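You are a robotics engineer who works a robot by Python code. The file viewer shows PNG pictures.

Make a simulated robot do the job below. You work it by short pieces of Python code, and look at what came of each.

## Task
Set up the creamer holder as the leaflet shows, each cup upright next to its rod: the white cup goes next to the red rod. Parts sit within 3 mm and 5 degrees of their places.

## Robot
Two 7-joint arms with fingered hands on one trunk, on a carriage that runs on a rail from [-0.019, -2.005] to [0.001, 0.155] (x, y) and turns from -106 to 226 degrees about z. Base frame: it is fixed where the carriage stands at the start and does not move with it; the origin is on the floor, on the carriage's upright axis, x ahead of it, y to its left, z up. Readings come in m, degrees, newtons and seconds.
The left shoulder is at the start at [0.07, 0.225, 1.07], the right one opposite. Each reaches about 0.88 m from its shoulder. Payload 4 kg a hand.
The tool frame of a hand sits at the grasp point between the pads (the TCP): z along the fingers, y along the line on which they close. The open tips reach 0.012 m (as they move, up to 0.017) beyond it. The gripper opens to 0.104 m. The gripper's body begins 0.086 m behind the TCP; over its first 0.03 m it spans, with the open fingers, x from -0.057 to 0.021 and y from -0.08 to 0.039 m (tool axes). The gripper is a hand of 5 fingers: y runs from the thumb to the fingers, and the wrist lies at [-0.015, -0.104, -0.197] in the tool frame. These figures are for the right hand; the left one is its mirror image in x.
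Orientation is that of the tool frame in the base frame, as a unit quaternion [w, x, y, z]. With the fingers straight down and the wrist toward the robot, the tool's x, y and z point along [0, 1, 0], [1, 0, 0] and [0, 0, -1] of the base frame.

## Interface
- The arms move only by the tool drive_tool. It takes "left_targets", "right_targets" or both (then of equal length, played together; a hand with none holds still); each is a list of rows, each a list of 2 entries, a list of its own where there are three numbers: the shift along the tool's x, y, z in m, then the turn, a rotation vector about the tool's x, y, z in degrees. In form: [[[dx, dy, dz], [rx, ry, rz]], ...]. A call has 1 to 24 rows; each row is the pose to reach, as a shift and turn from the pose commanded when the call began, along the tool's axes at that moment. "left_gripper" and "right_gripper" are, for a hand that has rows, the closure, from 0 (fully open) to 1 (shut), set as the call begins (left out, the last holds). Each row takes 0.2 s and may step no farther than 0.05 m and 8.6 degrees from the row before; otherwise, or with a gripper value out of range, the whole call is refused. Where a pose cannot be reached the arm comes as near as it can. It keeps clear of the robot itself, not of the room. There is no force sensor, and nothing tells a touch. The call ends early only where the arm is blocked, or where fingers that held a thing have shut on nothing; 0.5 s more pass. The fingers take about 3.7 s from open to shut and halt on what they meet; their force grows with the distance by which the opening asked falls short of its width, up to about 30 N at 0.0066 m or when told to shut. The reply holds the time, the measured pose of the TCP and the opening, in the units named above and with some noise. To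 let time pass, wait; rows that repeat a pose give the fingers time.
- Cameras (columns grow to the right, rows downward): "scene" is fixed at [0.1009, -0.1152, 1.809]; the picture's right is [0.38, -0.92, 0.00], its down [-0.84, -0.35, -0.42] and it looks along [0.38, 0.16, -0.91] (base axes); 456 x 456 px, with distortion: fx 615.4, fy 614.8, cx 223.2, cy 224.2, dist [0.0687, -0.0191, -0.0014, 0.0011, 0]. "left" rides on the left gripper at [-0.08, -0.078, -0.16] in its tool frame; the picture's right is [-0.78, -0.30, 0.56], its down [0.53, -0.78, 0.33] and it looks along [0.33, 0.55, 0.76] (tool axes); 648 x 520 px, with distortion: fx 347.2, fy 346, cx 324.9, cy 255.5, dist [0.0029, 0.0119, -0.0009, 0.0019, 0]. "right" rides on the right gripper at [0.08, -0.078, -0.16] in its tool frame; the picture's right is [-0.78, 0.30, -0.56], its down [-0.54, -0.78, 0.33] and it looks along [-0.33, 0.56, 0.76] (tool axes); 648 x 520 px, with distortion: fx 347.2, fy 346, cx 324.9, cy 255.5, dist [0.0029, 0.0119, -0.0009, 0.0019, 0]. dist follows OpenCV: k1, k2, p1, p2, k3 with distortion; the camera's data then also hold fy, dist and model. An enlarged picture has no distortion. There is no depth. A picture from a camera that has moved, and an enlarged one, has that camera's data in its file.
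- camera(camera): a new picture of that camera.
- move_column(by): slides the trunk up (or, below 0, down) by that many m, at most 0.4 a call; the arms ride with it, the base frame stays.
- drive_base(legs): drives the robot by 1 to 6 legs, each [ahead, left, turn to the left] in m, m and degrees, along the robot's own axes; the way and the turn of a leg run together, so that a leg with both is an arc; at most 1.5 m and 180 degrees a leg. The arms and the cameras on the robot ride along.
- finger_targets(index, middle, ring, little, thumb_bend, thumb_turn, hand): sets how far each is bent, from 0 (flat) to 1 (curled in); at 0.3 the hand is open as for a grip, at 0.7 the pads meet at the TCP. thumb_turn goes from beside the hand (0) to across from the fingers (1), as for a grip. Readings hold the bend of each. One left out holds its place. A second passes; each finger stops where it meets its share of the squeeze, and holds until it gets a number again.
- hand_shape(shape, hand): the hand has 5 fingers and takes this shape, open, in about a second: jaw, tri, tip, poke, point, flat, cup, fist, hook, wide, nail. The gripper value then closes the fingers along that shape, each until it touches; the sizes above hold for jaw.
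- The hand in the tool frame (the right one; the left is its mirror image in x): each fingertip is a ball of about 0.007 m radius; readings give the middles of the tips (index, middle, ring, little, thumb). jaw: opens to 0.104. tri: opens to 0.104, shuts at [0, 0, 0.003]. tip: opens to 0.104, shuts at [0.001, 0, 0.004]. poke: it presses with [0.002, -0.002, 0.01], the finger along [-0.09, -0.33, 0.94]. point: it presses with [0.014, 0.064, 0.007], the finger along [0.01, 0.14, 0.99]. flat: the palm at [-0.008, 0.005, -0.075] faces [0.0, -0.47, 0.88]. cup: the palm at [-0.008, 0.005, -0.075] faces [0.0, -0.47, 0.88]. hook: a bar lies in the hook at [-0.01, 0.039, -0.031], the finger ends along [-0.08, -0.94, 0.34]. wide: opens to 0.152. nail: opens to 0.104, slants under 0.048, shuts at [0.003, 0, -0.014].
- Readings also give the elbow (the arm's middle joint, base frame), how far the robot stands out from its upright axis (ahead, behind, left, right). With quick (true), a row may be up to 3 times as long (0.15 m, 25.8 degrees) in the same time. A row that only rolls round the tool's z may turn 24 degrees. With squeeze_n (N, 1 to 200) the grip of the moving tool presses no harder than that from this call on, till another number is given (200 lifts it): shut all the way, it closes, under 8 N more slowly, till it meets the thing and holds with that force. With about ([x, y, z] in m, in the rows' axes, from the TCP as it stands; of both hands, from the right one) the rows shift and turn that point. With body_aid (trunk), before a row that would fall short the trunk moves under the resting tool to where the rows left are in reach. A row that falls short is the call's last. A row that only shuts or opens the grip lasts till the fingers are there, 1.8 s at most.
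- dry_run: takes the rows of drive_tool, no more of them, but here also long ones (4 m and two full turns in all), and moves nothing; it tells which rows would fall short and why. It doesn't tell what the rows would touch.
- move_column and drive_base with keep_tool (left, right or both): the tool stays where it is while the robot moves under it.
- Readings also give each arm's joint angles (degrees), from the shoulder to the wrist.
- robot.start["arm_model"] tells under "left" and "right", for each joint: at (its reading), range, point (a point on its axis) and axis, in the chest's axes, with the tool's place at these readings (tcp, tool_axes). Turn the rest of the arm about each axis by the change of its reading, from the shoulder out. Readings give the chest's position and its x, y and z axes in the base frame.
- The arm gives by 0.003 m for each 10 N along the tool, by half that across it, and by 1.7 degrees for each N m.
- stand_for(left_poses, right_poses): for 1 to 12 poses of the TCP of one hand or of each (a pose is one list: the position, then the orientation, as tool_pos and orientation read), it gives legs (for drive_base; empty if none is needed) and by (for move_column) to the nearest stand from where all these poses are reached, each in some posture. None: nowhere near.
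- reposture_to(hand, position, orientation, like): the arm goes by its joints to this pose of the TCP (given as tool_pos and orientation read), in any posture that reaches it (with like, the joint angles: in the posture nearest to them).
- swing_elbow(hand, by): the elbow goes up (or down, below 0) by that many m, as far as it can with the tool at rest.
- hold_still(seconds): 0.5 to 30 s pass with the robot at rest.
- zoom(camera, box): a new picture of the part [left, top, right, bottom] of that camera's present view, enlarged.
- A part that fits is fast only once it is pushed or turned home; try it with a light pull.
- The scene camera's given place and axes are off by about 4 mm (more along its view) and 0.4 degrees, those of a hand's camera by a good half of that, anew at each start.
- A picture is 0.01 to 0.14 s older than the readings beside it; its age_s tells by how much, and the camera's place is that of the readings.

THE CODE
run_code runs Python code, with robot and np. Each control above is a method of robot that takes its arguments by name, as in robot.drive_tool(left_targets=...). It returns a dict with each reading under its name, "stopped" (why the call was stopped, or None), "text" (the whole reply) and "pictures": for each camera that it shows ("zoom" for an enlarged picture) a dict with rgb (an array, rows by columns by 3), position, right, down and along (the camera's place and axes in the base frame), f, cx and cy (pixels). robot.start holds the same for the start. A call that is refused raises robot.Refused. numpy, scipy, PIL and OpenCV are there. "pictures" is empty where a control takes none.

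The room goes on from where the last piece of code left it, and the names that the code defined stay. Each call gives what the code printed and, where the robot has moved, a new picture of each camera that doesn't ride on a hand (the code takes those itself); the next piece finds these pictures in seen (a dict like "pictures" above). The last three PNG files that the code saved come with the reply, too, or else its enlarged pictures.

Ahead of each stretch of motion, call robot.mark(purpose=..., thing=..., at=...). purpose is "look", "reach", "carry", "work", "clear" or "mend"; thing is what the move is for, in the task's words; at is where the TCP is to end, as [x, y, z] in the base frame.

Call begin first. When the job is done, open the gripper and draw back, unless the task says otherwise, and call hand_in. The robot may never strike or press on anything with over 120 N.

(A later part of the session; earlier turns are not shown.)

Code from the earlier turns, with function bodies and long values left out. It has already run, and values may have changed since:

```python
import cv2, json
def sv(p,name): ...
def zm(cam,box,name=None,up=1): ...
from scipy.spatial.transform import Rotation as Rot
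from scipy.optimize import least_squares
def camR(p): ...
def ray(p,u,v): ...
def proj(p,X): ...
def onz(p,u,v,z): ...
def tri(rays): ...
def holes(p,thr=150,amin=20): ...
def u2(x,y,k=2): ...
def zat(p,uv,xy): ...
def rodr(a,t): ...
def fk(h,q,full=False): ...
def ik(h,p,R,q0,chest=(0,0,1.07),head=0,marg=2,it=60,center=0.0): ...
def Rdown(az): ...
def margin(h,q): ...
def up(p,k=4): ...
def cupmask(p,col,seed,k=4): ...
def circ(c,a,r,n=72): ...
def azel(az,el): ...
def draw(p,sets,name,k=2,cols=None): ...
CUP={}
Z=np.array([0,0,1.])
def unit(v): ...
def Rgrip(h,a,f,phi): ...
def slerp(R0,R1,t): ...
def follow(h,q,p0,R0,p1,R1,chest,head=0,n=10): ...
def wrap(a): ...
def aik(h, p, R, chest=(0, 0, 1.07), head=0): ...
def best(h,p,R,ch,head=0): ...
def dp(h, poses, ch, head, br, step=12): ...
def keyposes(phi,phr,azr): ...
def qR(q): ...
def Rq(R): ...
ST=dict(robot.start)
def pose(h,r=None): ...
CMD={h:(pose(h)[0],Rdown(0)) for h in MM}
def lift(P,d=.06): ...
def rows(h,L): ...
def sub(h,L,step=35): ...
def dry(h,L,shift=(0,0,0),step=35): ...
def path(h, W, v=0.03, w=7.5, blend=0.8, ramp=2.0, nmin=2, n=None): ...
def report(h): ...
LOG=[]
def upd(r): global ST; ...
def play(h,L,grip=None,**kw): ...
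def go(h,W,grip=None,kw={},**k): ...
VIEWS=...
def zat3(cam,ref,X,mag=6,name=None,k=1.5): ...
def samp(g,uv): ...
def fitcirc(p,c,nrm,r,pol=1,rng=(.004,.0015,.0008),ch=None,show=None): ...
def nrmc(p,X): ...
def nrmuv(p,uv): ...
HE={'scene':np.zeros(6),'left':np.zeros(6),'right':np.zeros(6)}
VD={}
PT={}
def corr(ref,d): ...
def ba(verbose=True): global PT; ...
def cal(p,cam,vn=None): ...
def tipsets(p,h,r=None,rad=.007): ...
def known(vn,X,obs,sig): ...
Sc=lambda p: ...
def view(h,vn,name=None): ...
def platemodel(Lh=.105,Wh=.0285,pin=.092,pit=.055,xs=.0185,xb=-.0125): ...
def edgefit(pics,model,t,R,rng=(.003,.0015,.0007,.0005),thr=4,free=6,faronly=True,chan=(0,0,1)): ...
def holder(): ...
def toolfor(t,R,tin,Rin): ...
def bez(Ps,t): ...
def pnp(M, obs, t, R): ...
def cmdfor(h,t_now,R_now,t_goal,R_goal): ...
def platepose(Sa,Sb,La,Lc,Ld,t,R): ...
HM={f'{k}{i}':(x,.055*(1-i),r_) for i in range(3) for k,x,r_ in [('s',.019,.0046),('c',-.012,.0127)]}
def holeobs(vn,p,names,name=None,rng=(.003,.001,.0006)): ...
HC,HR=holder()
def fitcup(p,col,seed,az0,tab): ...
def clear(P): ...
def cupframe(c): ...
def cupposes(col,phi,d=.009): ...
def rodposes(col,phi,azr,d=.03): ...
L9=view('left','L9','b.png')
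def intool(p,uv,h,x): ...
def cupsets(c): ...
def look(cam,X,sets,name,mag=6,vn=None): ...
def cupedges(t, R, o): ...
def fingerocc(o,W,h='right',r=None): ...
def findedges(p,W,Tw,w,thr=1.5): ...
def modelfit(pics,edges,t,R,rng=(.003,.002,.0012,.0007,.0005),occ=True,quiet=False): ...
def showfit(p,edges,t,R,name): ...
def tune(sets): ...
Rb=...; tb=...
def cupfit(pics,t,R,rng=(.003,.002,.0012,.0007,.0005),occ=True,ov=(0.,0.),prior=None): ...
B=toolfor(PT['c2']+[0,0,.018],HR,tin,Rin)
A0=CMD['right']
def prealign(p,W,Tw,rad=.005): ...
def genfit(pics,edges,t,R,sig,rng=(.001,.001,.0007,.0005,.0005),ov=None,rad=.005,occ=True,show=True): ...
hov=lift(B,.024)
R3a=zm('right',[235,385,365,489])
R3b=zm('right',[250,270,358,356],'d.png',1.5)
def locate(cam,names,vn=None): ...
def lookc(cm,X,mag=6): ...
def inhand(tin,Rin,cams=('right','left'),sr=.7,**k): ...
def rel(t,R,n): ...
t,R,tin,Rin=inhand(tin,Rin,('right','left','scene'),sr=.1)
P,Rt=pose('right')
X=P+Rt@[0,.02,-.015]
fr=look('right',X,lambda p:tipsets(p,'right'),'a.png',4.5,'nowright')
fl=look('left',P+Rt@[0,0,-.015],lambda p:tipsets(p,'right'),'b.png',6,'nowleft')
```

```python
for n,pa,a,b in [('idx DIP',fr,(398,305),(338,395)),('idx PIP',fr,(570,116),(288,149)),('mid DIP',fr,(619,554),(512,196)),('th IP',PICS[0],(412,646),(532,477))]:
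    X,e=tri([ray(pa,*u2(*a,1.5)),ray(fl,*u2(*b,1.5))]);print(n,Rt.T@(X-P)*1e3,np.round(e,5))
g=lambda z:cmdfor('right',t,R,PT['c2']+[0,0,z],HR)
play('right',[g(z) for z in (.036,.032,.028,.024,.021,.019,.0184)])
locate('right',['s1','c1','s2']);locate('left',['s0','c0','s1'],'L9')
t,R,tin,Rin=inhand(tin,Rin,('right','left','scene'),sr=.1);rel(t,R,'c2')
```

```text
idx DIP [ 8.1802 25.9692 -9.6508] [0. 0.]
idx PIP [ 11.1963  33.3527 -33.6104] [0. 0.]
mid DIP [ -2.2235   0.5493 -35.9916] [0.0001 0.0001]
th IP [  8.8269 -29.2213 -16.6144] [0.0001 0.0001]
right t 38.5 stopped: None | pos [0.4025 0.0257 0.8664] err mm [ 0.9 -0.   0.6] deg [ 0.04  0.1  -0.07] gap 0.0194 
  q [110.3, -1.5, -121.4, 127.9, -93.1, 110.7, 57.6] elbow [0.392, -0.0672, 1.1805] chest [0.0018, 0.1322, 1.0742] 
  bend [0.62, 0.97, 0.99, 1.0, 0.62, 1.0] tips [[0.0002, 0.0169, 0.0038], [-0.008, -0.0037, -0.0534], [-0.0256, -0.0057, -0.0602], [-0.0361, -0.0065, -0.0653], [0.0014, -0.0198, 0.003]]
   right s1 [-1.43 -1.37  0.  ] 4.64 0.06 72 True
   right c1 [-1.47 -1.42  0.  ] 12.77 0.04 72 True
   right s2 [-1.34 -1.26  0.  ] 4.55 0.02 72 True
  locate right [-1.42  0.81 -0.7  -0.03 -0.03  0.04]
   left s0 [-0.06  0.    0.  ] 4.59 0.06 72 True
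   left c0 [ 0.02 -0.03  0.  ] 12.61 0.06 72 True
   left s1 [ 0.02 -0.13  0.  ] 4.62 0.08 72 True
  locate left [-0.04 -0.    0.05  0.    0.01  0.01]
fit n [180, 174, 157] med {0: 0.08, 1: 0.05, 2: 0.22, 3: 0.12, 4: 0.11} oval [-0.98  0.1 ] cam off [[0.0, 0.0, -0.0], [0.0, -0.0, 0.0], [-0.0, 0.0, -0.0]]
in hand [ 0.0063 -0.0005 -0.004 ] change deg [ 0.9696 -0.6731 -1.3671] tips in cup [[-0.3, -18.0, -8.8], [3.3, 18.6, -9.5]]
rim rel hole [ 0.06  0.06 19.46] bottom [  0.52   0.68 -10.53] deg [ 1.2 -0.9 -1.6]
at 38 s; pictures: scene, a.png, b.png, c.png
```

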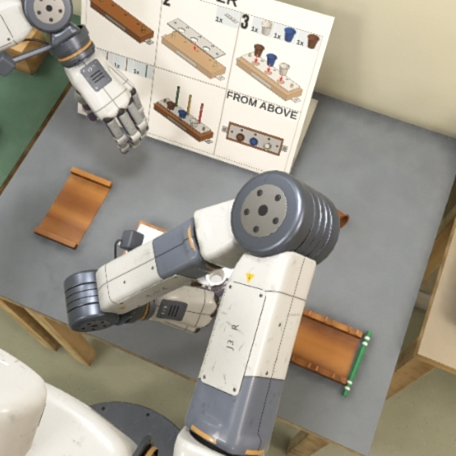

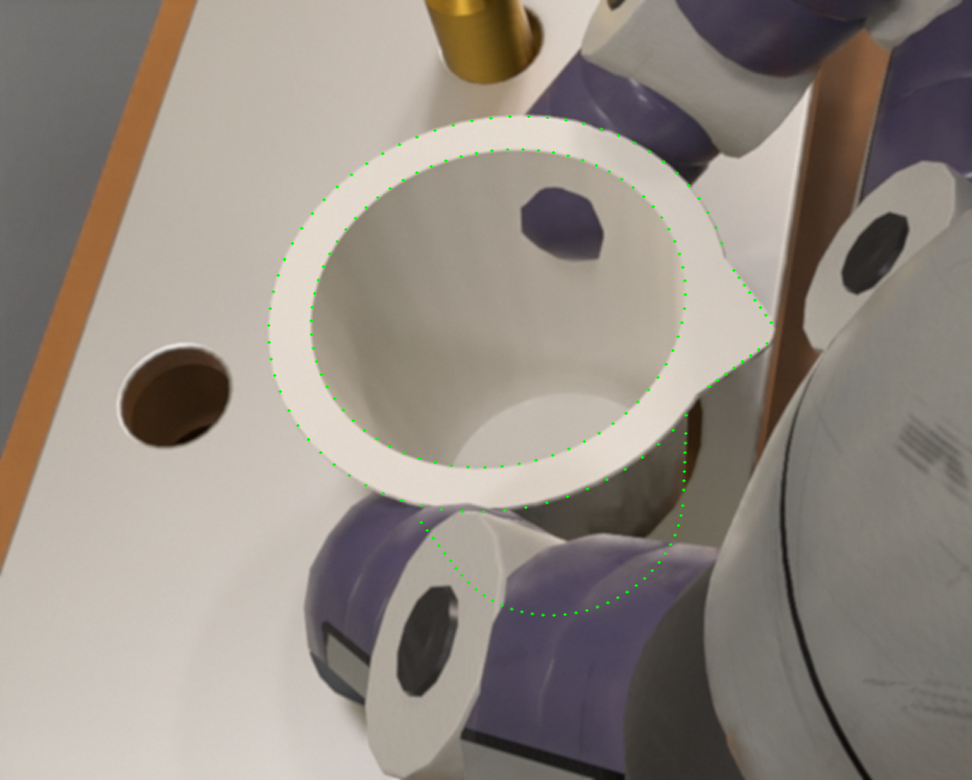

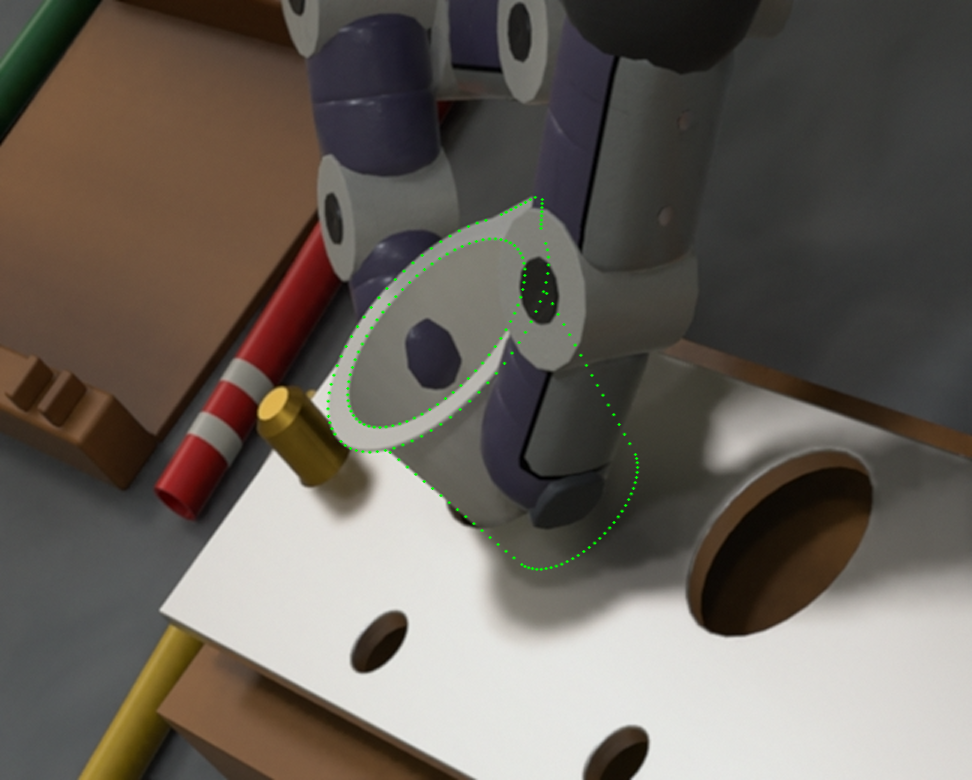

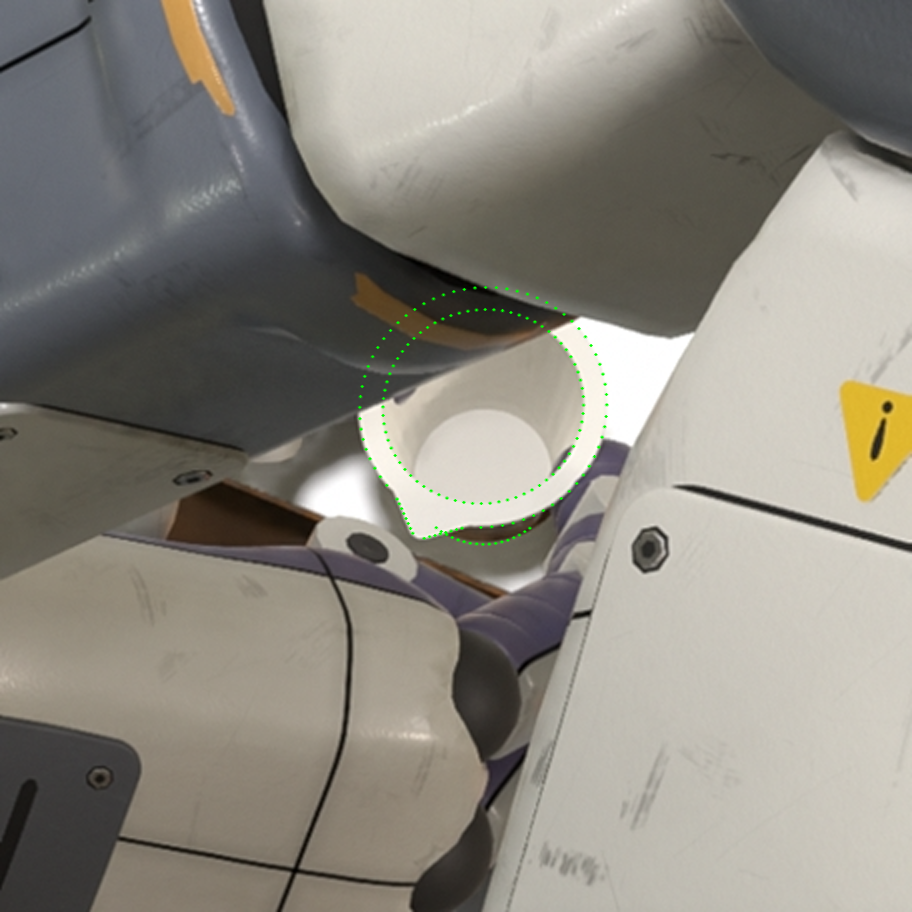

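```python
b=cmdfor('right',t,R,PT['c2']+[0,0,.0182],slerp(R,HR,.7))
play('right',[b])
out=(b[0]-.02*b[1][:,2]+[0,0,.025],b[1])
robot.mark(purpose='clear',thing='white cup',at=out[0].tolist())
play('right',[b],grip=1-.040/.104)
go('right',[(b[0]-.012*b[1][:,2],b[1],.008),out+(.02,)],blend=.5)
locate('right',['s1','c1','s2']);locate('left',['s0','c0','s1'],'L9')
def seated(n,cams=('right','left','scene')):
    t=PT[n]+[0,0,.018];pics=[lookc(cm,t) for cm in cams]
    def ed(t,R,o):P,T,K=cupedges(t,R,o);k=P[:,2]>-.017;return P[k],T[k],K[k]
    t,R,off=genfit(pics,ed,t,HR,[.1]*len(cams),ov=(0,0),rad=.002);rel(t,R,n);return t,R
tW,RW=seated('c2')
```

```text
right t 39.1 stopped: None | pos [0.4023 0.0256 0.8659] err mm [0.9 0.1 1.3] deg [ 0.26 -0.04 -0.  ] gap 0.0195 
  q [110.4, -1.6, -121.6, 128.3, -93.6, 110.7, 56.6] elbow [0.3925, -0.0682, 1.1844] chest [0.0016, 0.1323, 1.0741] 
  bend [0.61, 0.97, 0.99, 1.0, 0.62, 1.0] tips [[0.0002, 0.0169, 0.0038], [-0.008, -0.0037, -0.0534], [-0.0256, -0.0057, -0.0602], [-0.0361, -0.0065, -0.0653], [0.003, -0.0193, 0.0029]]
right t 40.5 stopped: None | pos [0.4027 0.024  0.8647] err mm [ 1.3 -1.5  0.1] deg [ 0.19 -0.05 -0.15] gap 0.0422 
  q [110.4, -1.5, -121.7, 128.3, -93.6, 110.7, 56.6] elbow [0.3925, -0.0682, 1.1844] chest [0.0017, 0.1319, 1.0742] 
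  bend [0.54, 0.93, 0.95, 0.96, 0.53, 0.99] tips [[0.0, 0.0266, 0.0047], [-0.0089, -0.0033, -0.0478], [-0.0243, -0.0069, -0.0557], [-0.0357, -0.0075, -0.0619], [0.0033, -0.0289, 0.0023]]
right t 42.1 stopped: None | pos [0.388  0.0276 0.9029] err mm [ 0.8 -0.2 -0.6] deg [-0.08  0.09  0.22] gap 0.0395 
  q [116.0, -1.4, -116.8, 131.2, -87.0, 111.5, 56.3] elbow [0.3798, -0.0675, 1.2164] chest [0.0022, 0.1321, 1.0743] 
  bend [0.54, 0.93, 0.95, 0.96, 0.55, 1.0] tips [[0.0, 0.0266, 0.0047], [-0.0089, -0.0033, -0.0478], [-0.0243, -0.0069, -0.0557], [-0.0357, -0.0075, -0.0619], [0.0002, -0.028, 0.003]]
   right s1 [-1.6  -1.34  0.  ] 4.62 0.05 72 True
   right c1 [-1.64 -1.36  0.  ] 12.75 0.03 72 True
   right s2 [-1.6  -1.22  0.  ] 4.55 0.02 72 True
  locate right [-1.52  0.66 -0.67 -0.03 -0.05  0.03]
   left s0 [0.05 0.22 0.  ] 4.58 0.06 72 True
   left c0 [0.15 0.21 0.  ] 12.6 0.06 72 True
   left s1 [0.1 0.1 0. ] 4.62 0.08 72 True
  locate left [-0.09 -0.12  0.03  0.    0.01 -0.  ]
fit n [139, 162, 149] med {0: 0.08, 1: 0.05, 3: 0.03, 4: 0.09} oval [-0.14  0.02] cam off [[0.1, 0.1, -0.0], [-0.0, -0.0, 0.1], [-0.0, -0.1, -0.0]]
rim rel hole [ 0.32 -0.1  18.36] bottom [  0.4   -0.02 -11.64] deg [ 0.1 -0.2 -2.6]
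at 42 s; pictures: scene, a.png, b.png, c.png
```

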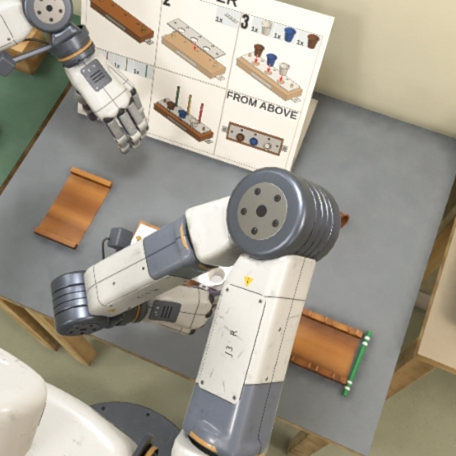

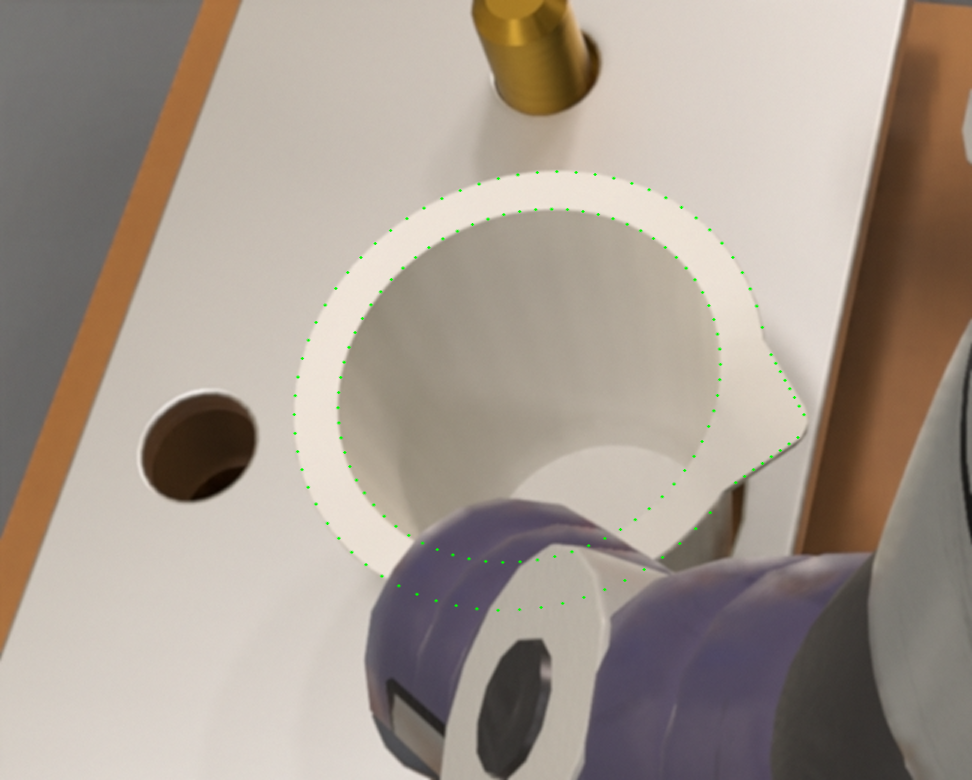

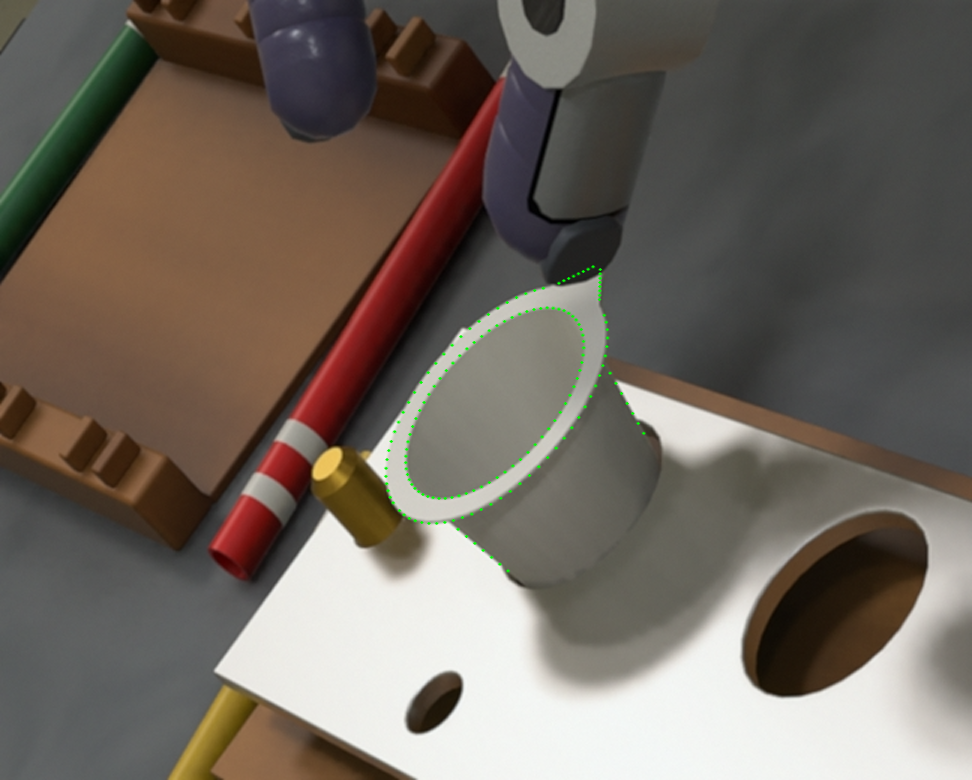

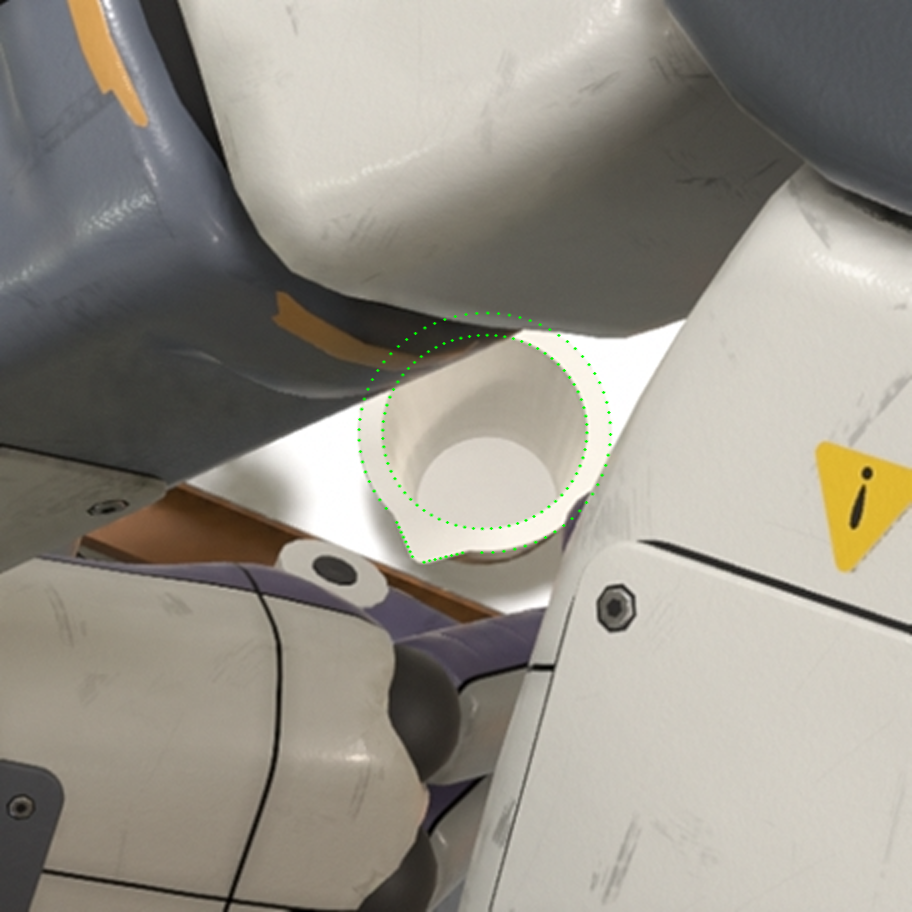

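```python
CUP['blue']=dict(top=(tb+CUP['blue']['top'])/2,a=Rb[:,2],tab=-Rb[:,0])
A,B=cupposes('blue',32,d=.008)
pre=(A[0]+[-.008,0,.04],A[1])
W=[(np.array([.47,-.01,.925]),slerp(CMD['right'][1],A[1],.55)),(pre[0]+[-.01,0,.02],slerp(CMD['right'][1],A[1],.95)),pre+(.018,)]
L=path('right',W,w=8.2);print(len(L),min(min(v[0] for v in clear(P).values()) for P in L),clear(A))
s=dry('right',[w[:2] for w in W]+[A,lift(A),lift(B,.05),B]);print(s)
if 'every row' in s:
    robot.mark(purpose='reach',thing='blue cup',at=A[0].tolist())
    play('right',L,grip=1-.044/.104)
    R4=view('right','R4','c.png');VD['nowright']=np.zeros(6);c=CUP['blue']
    look('right',c['top']-.005*c['a']+[0,0,.015],lambda p:cupsets(c)+tipsets(p,'right')[::4],'a.png',4);look('left',c['top']+[0,0,.02],lambda p:cupsets(c)+tipsets(p,'right')[::4],'b.png',5,'L9')
```

```text
13 51 {'wrist': (98, 149), 'flange': (86, 104), 'cam': (25, 120), 'palm1': (62, 61), 'palm2': (95, 76), 'thb': (76, 53), 'kn1': (106, 54), 'kn2': (89, 44), 'kn3': (73, 38)}
[10 rows] every row is in reach
right t 44.9 stopped: None | pos [ 0.5524 -0.0419  0.8767] err mm [-0.1  0.7 -2.2] deg [-0.07  0.14  0.17] gap 0.0431 
  q [112.1, 14.7, -124.4, 83.9, -84.4, 102.0, -60.7] elbow [0.383, -0.1629, 1.1882] chest [0.0022, 0.1321, 1.0742] 
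  bend [0.52, 0.93, 0.95, 0.96, 0.54, 1.0] tips [[-0.0001, 0.0287, 0.0043], [-0.0095, -0.0034, -0.0475], [-0.0243, -0.0069, -0.0557], [-0.0357, -0.0075, -0.0619], [-0.0005, -0.0301, 0.0034]]
at 45 s; pictures: scene, c.png, a.png, b.png
```

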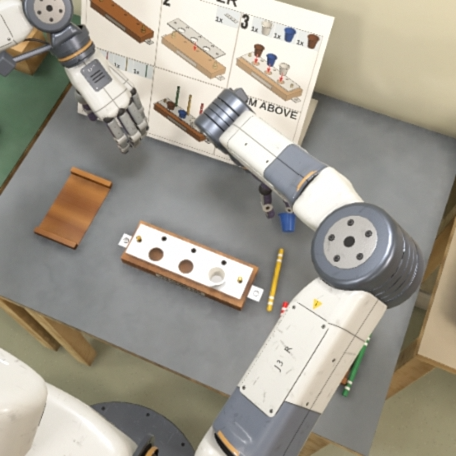

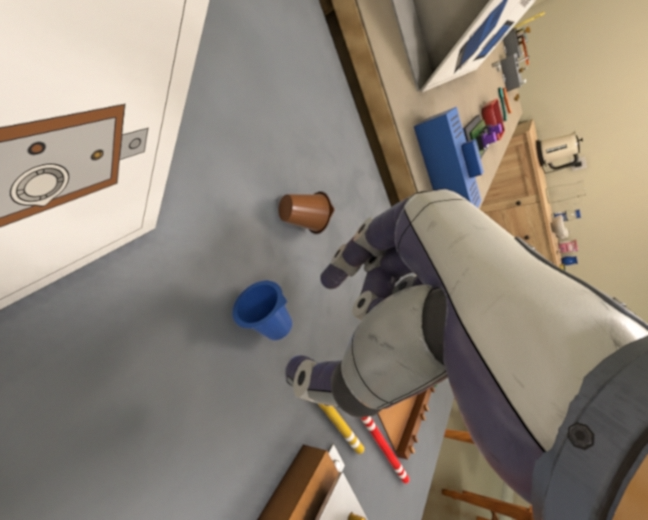

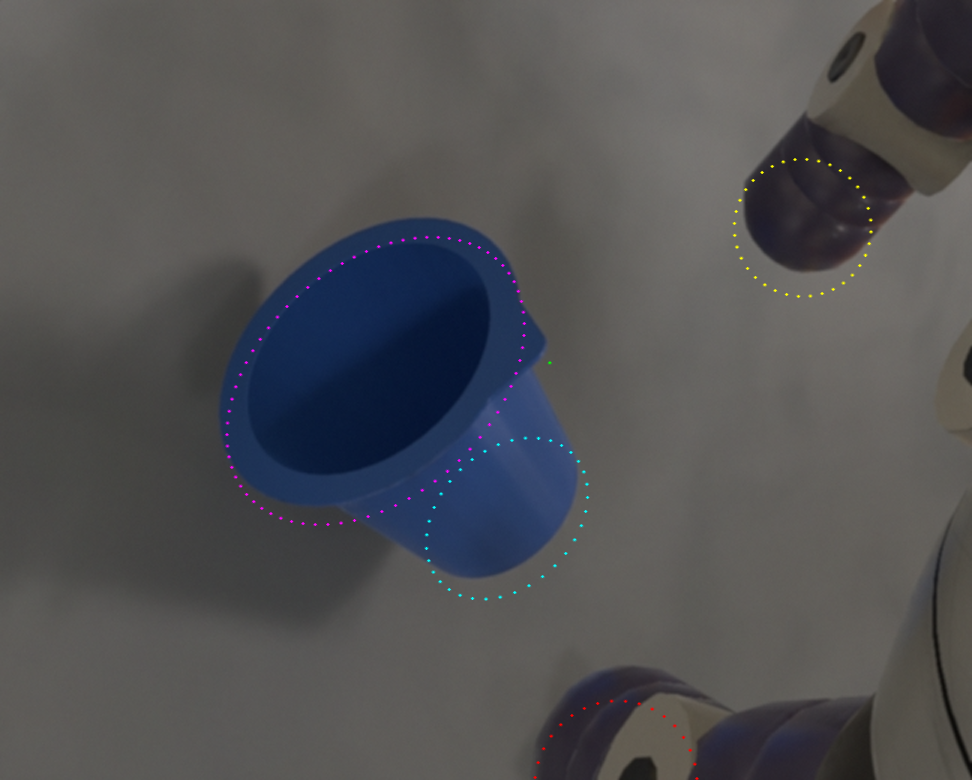

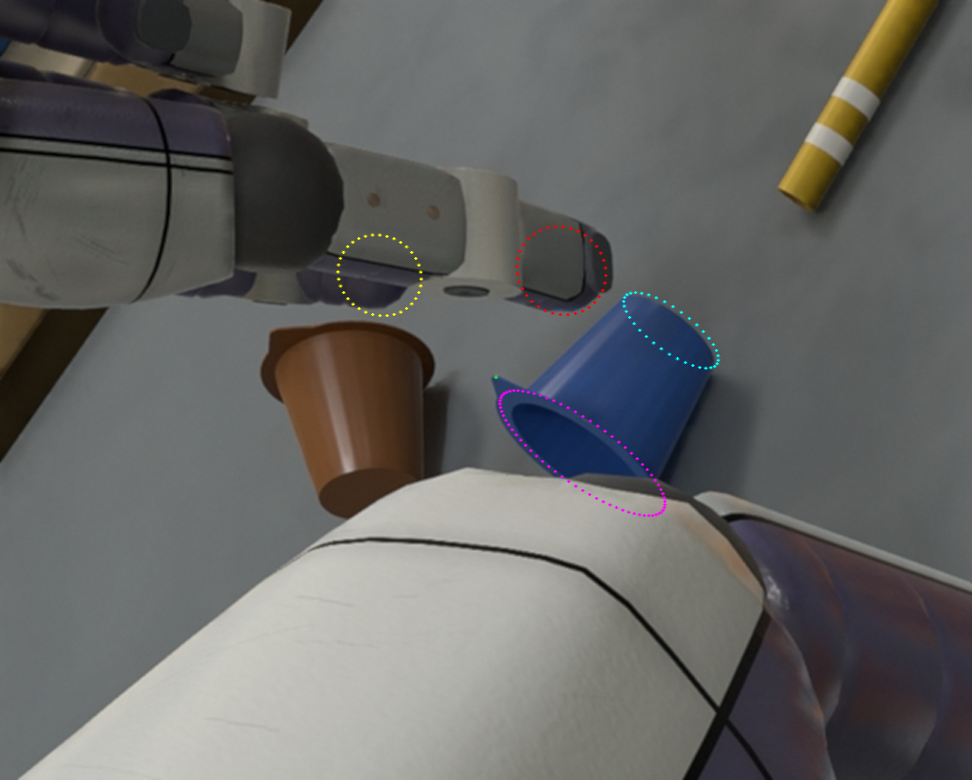

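```python
for vn,V in VIEWS.items():
    if V['cam']!='scene':p,R=V['tool'];print(vn,(R.T@(V['ref']['position']-p)*1e3).round(1),R.T@V['ref']['along'])
R4b=zm('right',[255,170,363,256])
go('right',[(A[0]+[-.001,0,.008],A[1],.016),A+(.008,)],blend=.5)
look('right',c['top']-.005*c['a'],lambda p:cupsets(c)+tipsets(p,'right')[::4],'a.png',4.5);look('left',c['top'],lambda p:cupsets(c)+tipsets(p,'right')[::4],'b.png',6,'L9')
P,R=pose('right');print('cup grip point in tool',R.T@(c['top']-.008*c['a']-P));sv(robot.camera(camera='left')['pictures']['left'],'c.png')
```

```text
L0 [ -81.6  -79.4 -161.1] [0.3341 0.5552 0.7616]
R0 [  80.4  -78.9 -157.9] [-0.3352  0.5547  0.7615]
L1 [ -81.4  -79.2 -162. ] [0.3335 0.5552 0.7619]
L2 [ -79.7  -78.7 -159.9] [0.3338 0.5554 0.7615]
L3 [ -79.9  -78.4 -159.7] [0.3343 0.5544 0.7621]
L4 [ -80.3  -80.  -160.5] [0.3325 0.5545 0.7628]
L5 [ -80.6  -76.5 -160.4] [0.3361 0.5563 0.7599]
L6 [ -81.1  -78.4 -160.6] [0.3353 0.5573 0.7596]
L7 [ -80.9  -77.1 -161.6] [0.3332 0.5555 0.7618]
L8 [ -81.5  -78.1 -162.2] [0.3345 0.5569 0.7602]
R1 [  79.2  -77.5 -158.8] [-0.3341  0.5545  0.7622]
L9 [ -82.   -77.7 -160.1] [0.3358 0.5555 0.7607]
R2 [  81.1  -77.  -160.1] [-0.3353  0.554   0.7621]
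R3 [  80.   -77.5 -158.8] [-0.3339  0.5531  0.7632]
R4 [  80.1  -76.2 -159.2] [-0.3345  0.5555  0.7613]
right t 46.4 stopped: None | pos [ 0.5629 -0.0435  0.837 ] err mm [ 2.4 -0.9 -1.9] deg [-0.17  0.14  0.32] gap 0.0431 
  q [107.6, 13.4, -125.7, 81.0, -86.8, 99.2, -60.1] elbow [0.3923, -0.1573, 1.1635] chest [0.0021, 0.1322, 1.0742] 
  bend [0.52, 0.93, 0.95, 0.96, 0.54, 1.0] tips [[-0.0001, 0.0287, 0.0043], [-0.0095, -0.0034, -0.0475], [-0.0243, -0.0069, -0.0557], [-0.0357, -0.0075, -0.0619], [-0.0005, -0.0301, 0.0034]]
cup grip point in tool [-0.0024 -0.0018  0.0029]
at 46 s; pictures: scene, a.png, b.png, c.png
```

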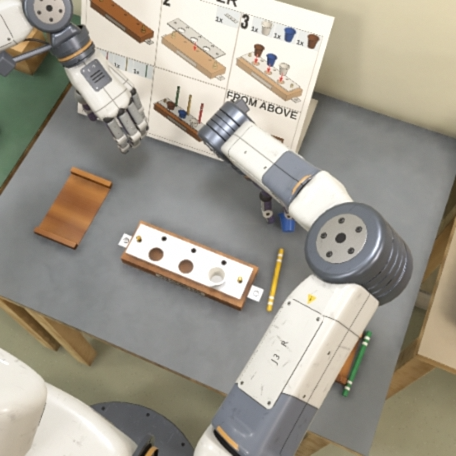

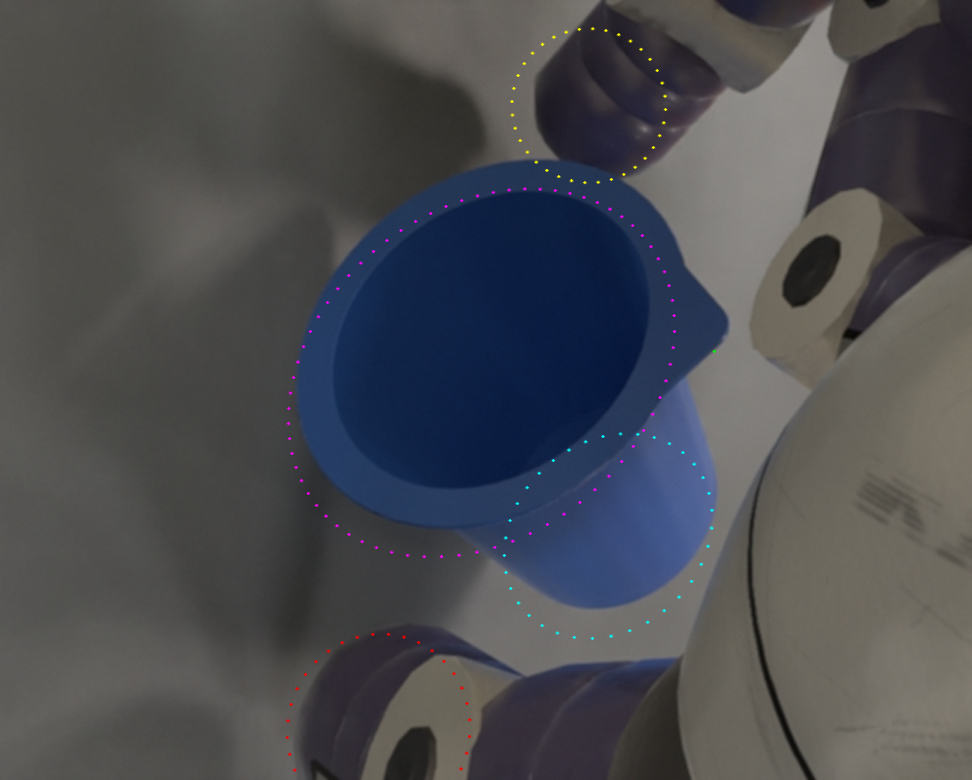

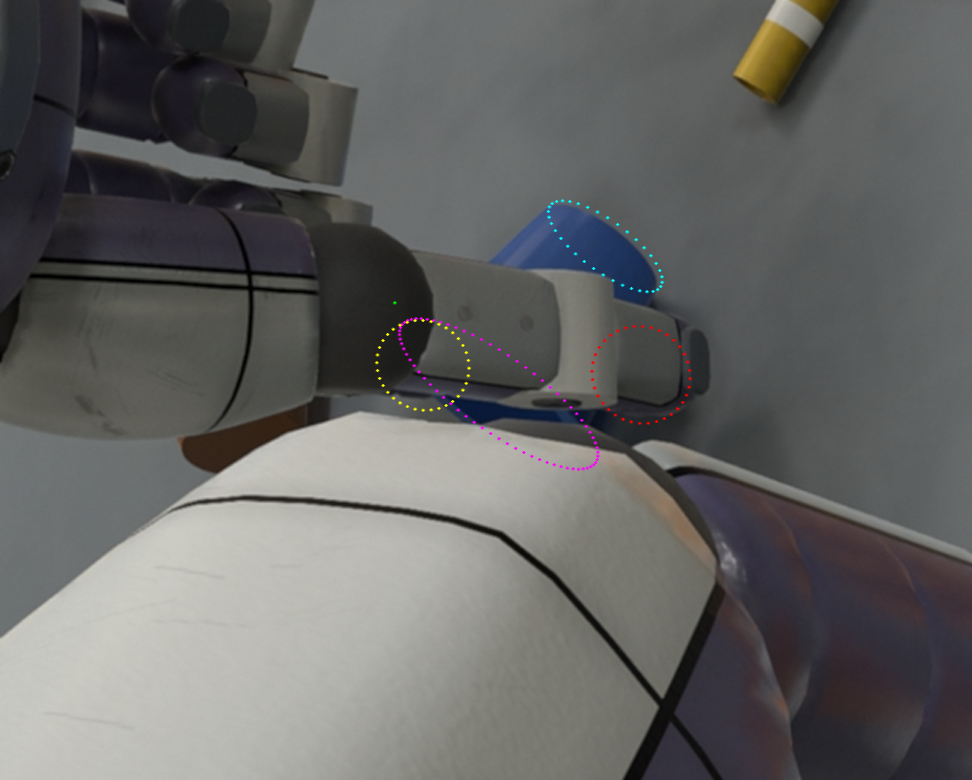

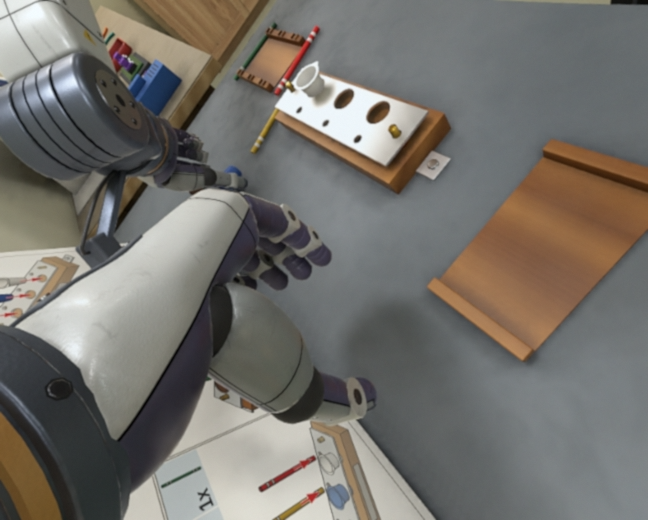

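```python
RV=[V for V in VIEWS.values() if V['cam']=='right']
CT=np.array([.080,-.0778,-.1596]);CRt=Rot.from_matrix([V['tool'][1].T@camR(V['ref']) for V in RV]).mean().as_matrix()
def attach(p,PR_):
    P,R=PR_;M=R@CRt;return cal({**p,'position':P+R@CT,'right':M[:,0],'down':M[:,1],'along':M[:,2]},'right')
def rlook(X,mag=5,PR_=None):
    ref=robot.camera(camera='right')['pictures']['right'];return attach(zat3('right',ref,X,mag),PR_ or (CMD['right'][0],camR(ref)@CRt.T))
p=rlook(c['top']-.008*c['a'],4.5);Pc=CMD['right'][0];Rc=pose('right')[1]
t,R,off=genfit([p],cupedges,c['top'],cupframe(c),[.05])
print('in tool',Rc.T@(t-.008*R[:,2]-Pc)*1e3,'implied tool err',(c['top']-t)*1e3,np.degrees(Rot.from_matrix(cupframe(c).T@R).as_rotvec()),'view dir',Rc.T@unit(t-p['position']))
draw(p,[circ(Pc+Rc@x,Pc+Rc@x-p['position'],.007,36) for x in np.array(ST['right_fingertips'])[::4]],'b.png',1.5)
def fkpose(h,r=None):
    r=r or ST;p,R=fk(h,r[h+'_joint angles']);C=np.array(r['chest axes']).T;return np.array(r['chest position'])+C@p,C@R
for r in LOG[-14:]:print(r['time_s'],((fkpose('right',r)[0]-pose('right',r)[0])*1e3).round(1))
```

```text
fit n [198] med {0: 0.05, 1: 0.04, 2: 0.03, 3: 0.06, 4: 0.2} oval [ 0. -0.] cam off [[-0.0, -0.0, -0.0]]
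in tool [-0.1615  0.2097  1.7838] implied tool err [-0.5654 -0.0456 -2.3296] [-0.4707 -1.2963 -0.5334] view dir [-0.3879  0.4112  0.8249]
21.6 [ 0.9 -1.2  0. ]
23.6 [ 1.1 -1.  -1. ]
24.5 [ 1.2 -0.9 -1. ]
27.4 [1.9 1.6 0.3]
28.8 [ 1.   0.3 -0.5]
30.6 [ 0.6  0.3 -0.7]
32.0 [2.1 0.6 0.9]
36.8 [1.2 0.2 0.1]
38.5 [ 1.1  0.1 -0.3]
39.1 [ 0.9  0.4 -0.1]
40.5 [0.8 0.8 1. ]
42.1 [1.6 0.2 0. ]
44.9 [ 1.7 -0.2  0.5]
46.4 [-0.   1.3  0.6]
at 46 s; pictures: a.png, b.png
```

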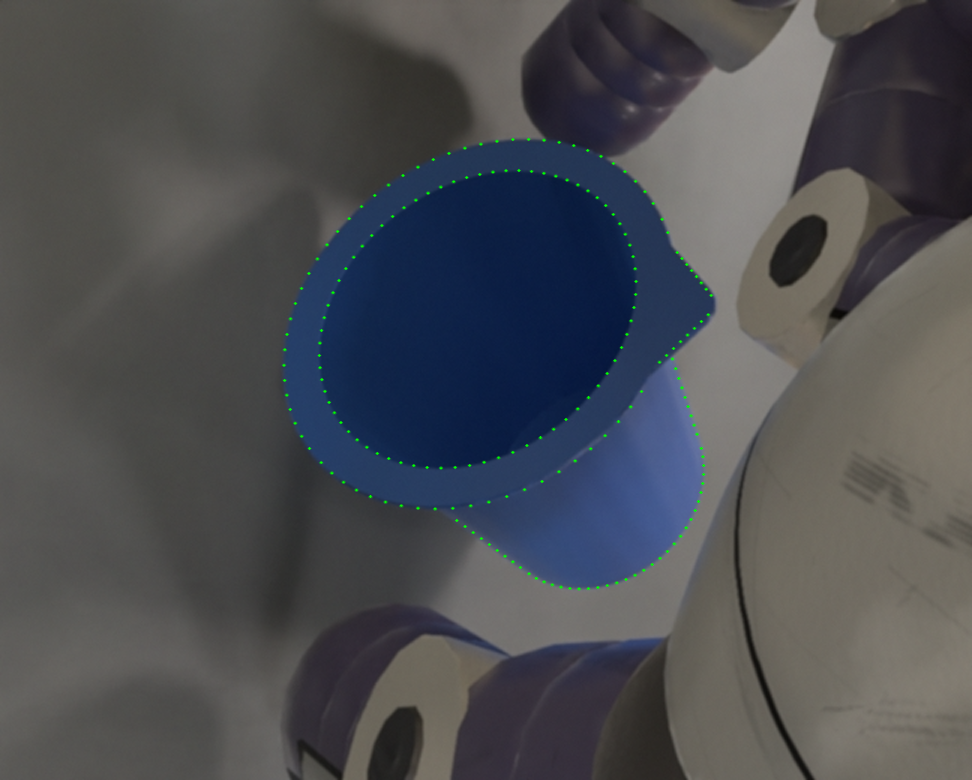

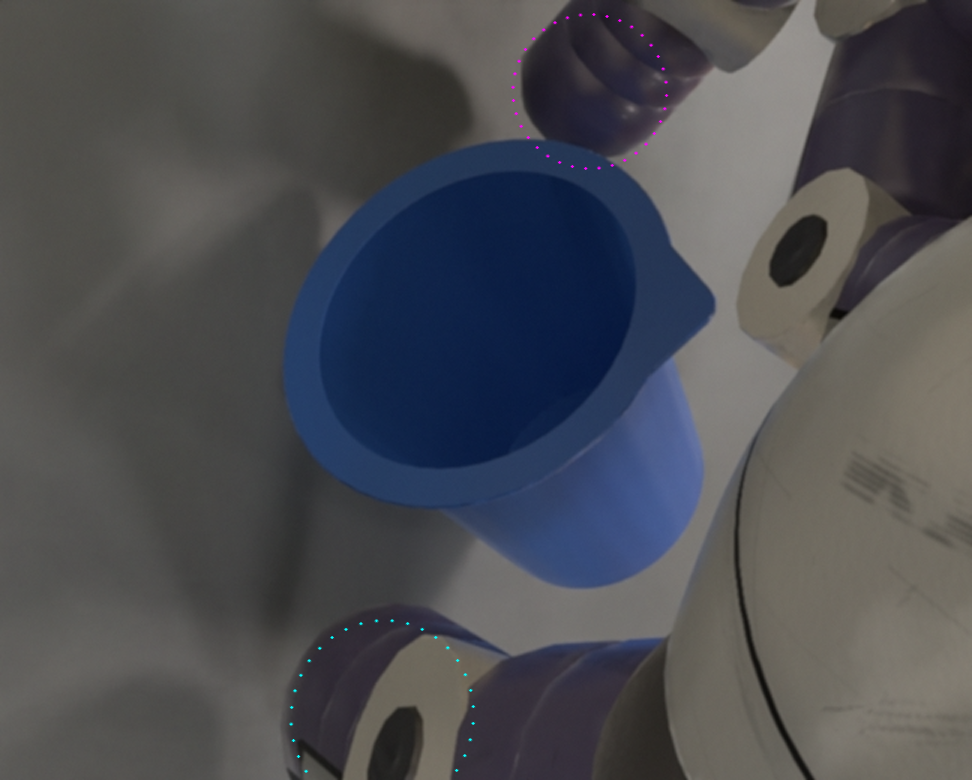

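```python
A1=(CMD['right'][0]-.0016*A[1][:,2],A[1])
play('right',[A1],grip=1-.035/.104,squeeze_n=3)
play('right',[A1],grip=1.0,squeeze_n=3)
def handfit(tin,Rin,**k):
    P=CMD['right'][0];Rt=pose('right')[1];p=rlook(P+Rt@tin-.008*(Rt@Rin)[:,2],4.5,(P,Rt))
    t,R,off=genfit([p],cupedges,P+Rt@tin,Rt@Rin,[.05],**{**dict(ov=(-.8,0)),**k});ti,Ri=Rt.T@(t-P),Rt.T@R
    print('in hand',ti,'change deg',np.degrees(Rot.from_matrix(Rin.T@Ri).as_rotvec()),'tips in cup',((np.array(ST['right_fingertips'])[::4]-ti)@Ri*1e3).round(1).tolist());return ti,Ri
tin0,Rin0=Rc.T@(t-Pc)+[0,0,.0016],Rc.T@R
tin,Rin=handfit(tin0,Rin0)
```

```text
right t 47.1 stopped: None | pos [ 0.5619 -0.0433  0.8388] err mm [ 0.9 -0.9 -1.6] deg [-0.07  0.14  0.17] gap 0.0387 
  q [107.8, 13.5, -125.6, 81.2, -86.8, 99.3, -60.1] elbow [0.3905, -0.1571, 1.1666] chest [0.002, 0.132, 1.0742] 
  bend [0.56, 0.94, 0.96, 0.97, 0.56, 1.0] tips [[0.0003, 0.0247, 0.0034], [-0.009, -0.0038, -0.048], [-0.0254, -0.0075, -0.0571], [-0.036, -0.0078, -0.0633], [0.0001, -0.0237, 0.0021]]
right t 48.5 stopped: None | pos [ 0.5619 -0.0431  0.8385] err mm [ 0.9 -0.7 -1.9] deg [-0.17  0.14  0.32] gap 0.0258 
  q [107.8, 13.5, -125.6, 81.2, -86.8, 99.3, -60.1] elbow [0.3905, -0.1571, 1.1666] chest [0.002, 0.1321, 1.0742] 
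  bend [0.61, 0.95, 0.97, 0.98, 0.6, 1.0] tips [[0.0015, 0.0181, 0.0041], [-0.0089, -0.004, -0.0513], [-0.0251, -0.0067, -0.059], [-0.0357, -0.008, -0.0643], [-0.0001, -0.0187, 0.0021]]
fit n [188] med {0: 0.06, 1: 0.05, 2: 0.06, 3: 0.03, 4: 0.2} oval [-0.22  0.61] cam off [[-0.0, -0.0, -0.0]]
in hand [0.0067 0.0011 0.0001] change deg [0.2375 0.1639 1.0039] tips in cup [[-2.2, -16.9, -6.5], [0.9, 19.9, -6.9]]
at 48 s; pictures: scene, a.png
```

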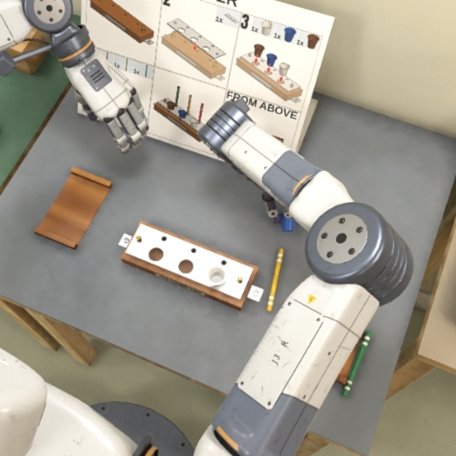

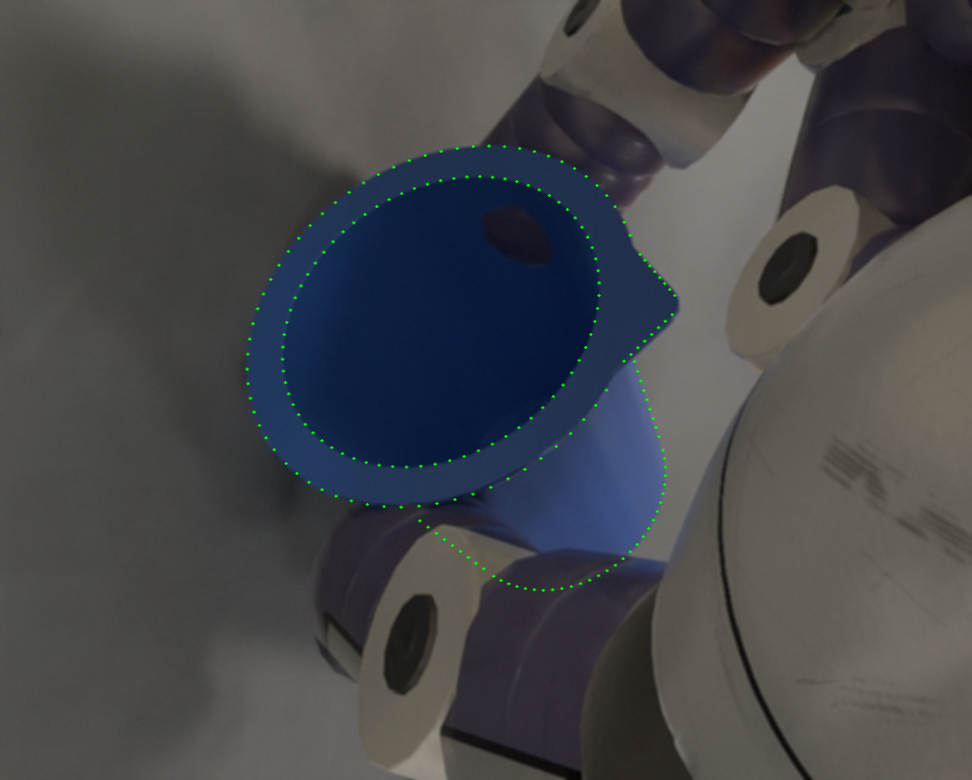

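```python
tin=np.array([.0073,.0003,-.0012])
B=toolfor(PT['c1']+[0,0,.018],HR,tin,Rin);hov=lift(B,.024);A0=CMD['right']
W=[lift(A0,.012)+(.012,),(A0[0]+[-.015,.005,.05],slerp(A0[1],B[1],.1)),(np.array([.46,.055,.918]),slerp(A0[1],B[1],.65)),(hov[0]+[.003,0,.018],B[1]),hov+(.012,)]
s=dry('right',[w[:2] for w in W]+[B]);print(s)
assert 'every row' in s
robot.mark(purpose='carry',thing='blue cup',at=B[0].tolist())
go('right',W,w=8.2)
locate('right',['s0','c0','s1']);locate('left',['s0','c0','s1','s2'],'L9')
t,R,tin,Rin=inhand(tin,Rin,('right','left'),sr=.1,ov=(-.6,0));rel(t,R,'c1')
lookc('scene',t);sv(robot.camera(camera='left')['pictures']['left'],'c.png')
```

```text
[7 rows] every row is in reach
right t 52.3 stopped: None | pos [0.4015 0.0815 0.8876] err mm [-0.1 -0.4 -1.9] deg [-0.04  0.37  0.26] gap 0.0242 
  q [111.6, -13.0, -118.8, 119.9, -88.6, 114.9, 65.9] elbow [0.3783, -0.002, 1.1851] chest [0.0012, 0.132, 1.0736] 
  bend [0.61, 0.97, 0.99, 0.99, 0.61, 1.0] tips [[0.0015, 0.0181, 0.0041], [-0.008, -0.0037, -0.0536], [-0.0253, -0.0058, -0.0611], [-0.0358, -0.0066, -0.0652], [0.0001, -0.0191, 0.0025]]
   right s0 [0.66 0.33 0.  ] 4.57 0.03 72 True
   right c0 [0.47 0.32 0.  ] 12.78 0.03 72 True
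   right s1 [0.8  0.29 0.  ] 4.56 0.03 46 False
  locate right [ 0.45 -0.08  0.36  0.01  0.02 -0.01]
   left s0 [0.02 0.31 0.  ] 4.57 0.06 72 True
   left c0 [0.05 0.3  0.  ] 12.59 0.05 72 True
   left s1 [0.06 0.16 0.  ] 4.62 0.07 72 True
   left s2 [-0.04  0.06  0.  ] 4.59 0.08 72 True
  locate left [-0.17 -0.27  0.25 -0.01  0.02 -0.01]
fit n [191, 204] med {0: 0.05, 1: 0.07, 2: 0.08, 3: 0.07, 4: 0.09} oval [-0.87  0.05] cam off [[-0.1, -0.1, -0.0], [0.1, 0.1, 0.0]]
in hand [ 0.0084  0.0001 -0.0019] change deg [ 0.2388 -0.5091 -1.1691] tips in cup [[-1.2, -18.0, -8.9], [1.6, 19.1, -9.5]]
rim rel hole [-0.06 -0.19 41.42] bottom [ 0.01 -0.09 11.42] deg [ 0.2 -0.1 -0.9]
at 52 s; pictures: scene, a.png, b.png, c.png
```

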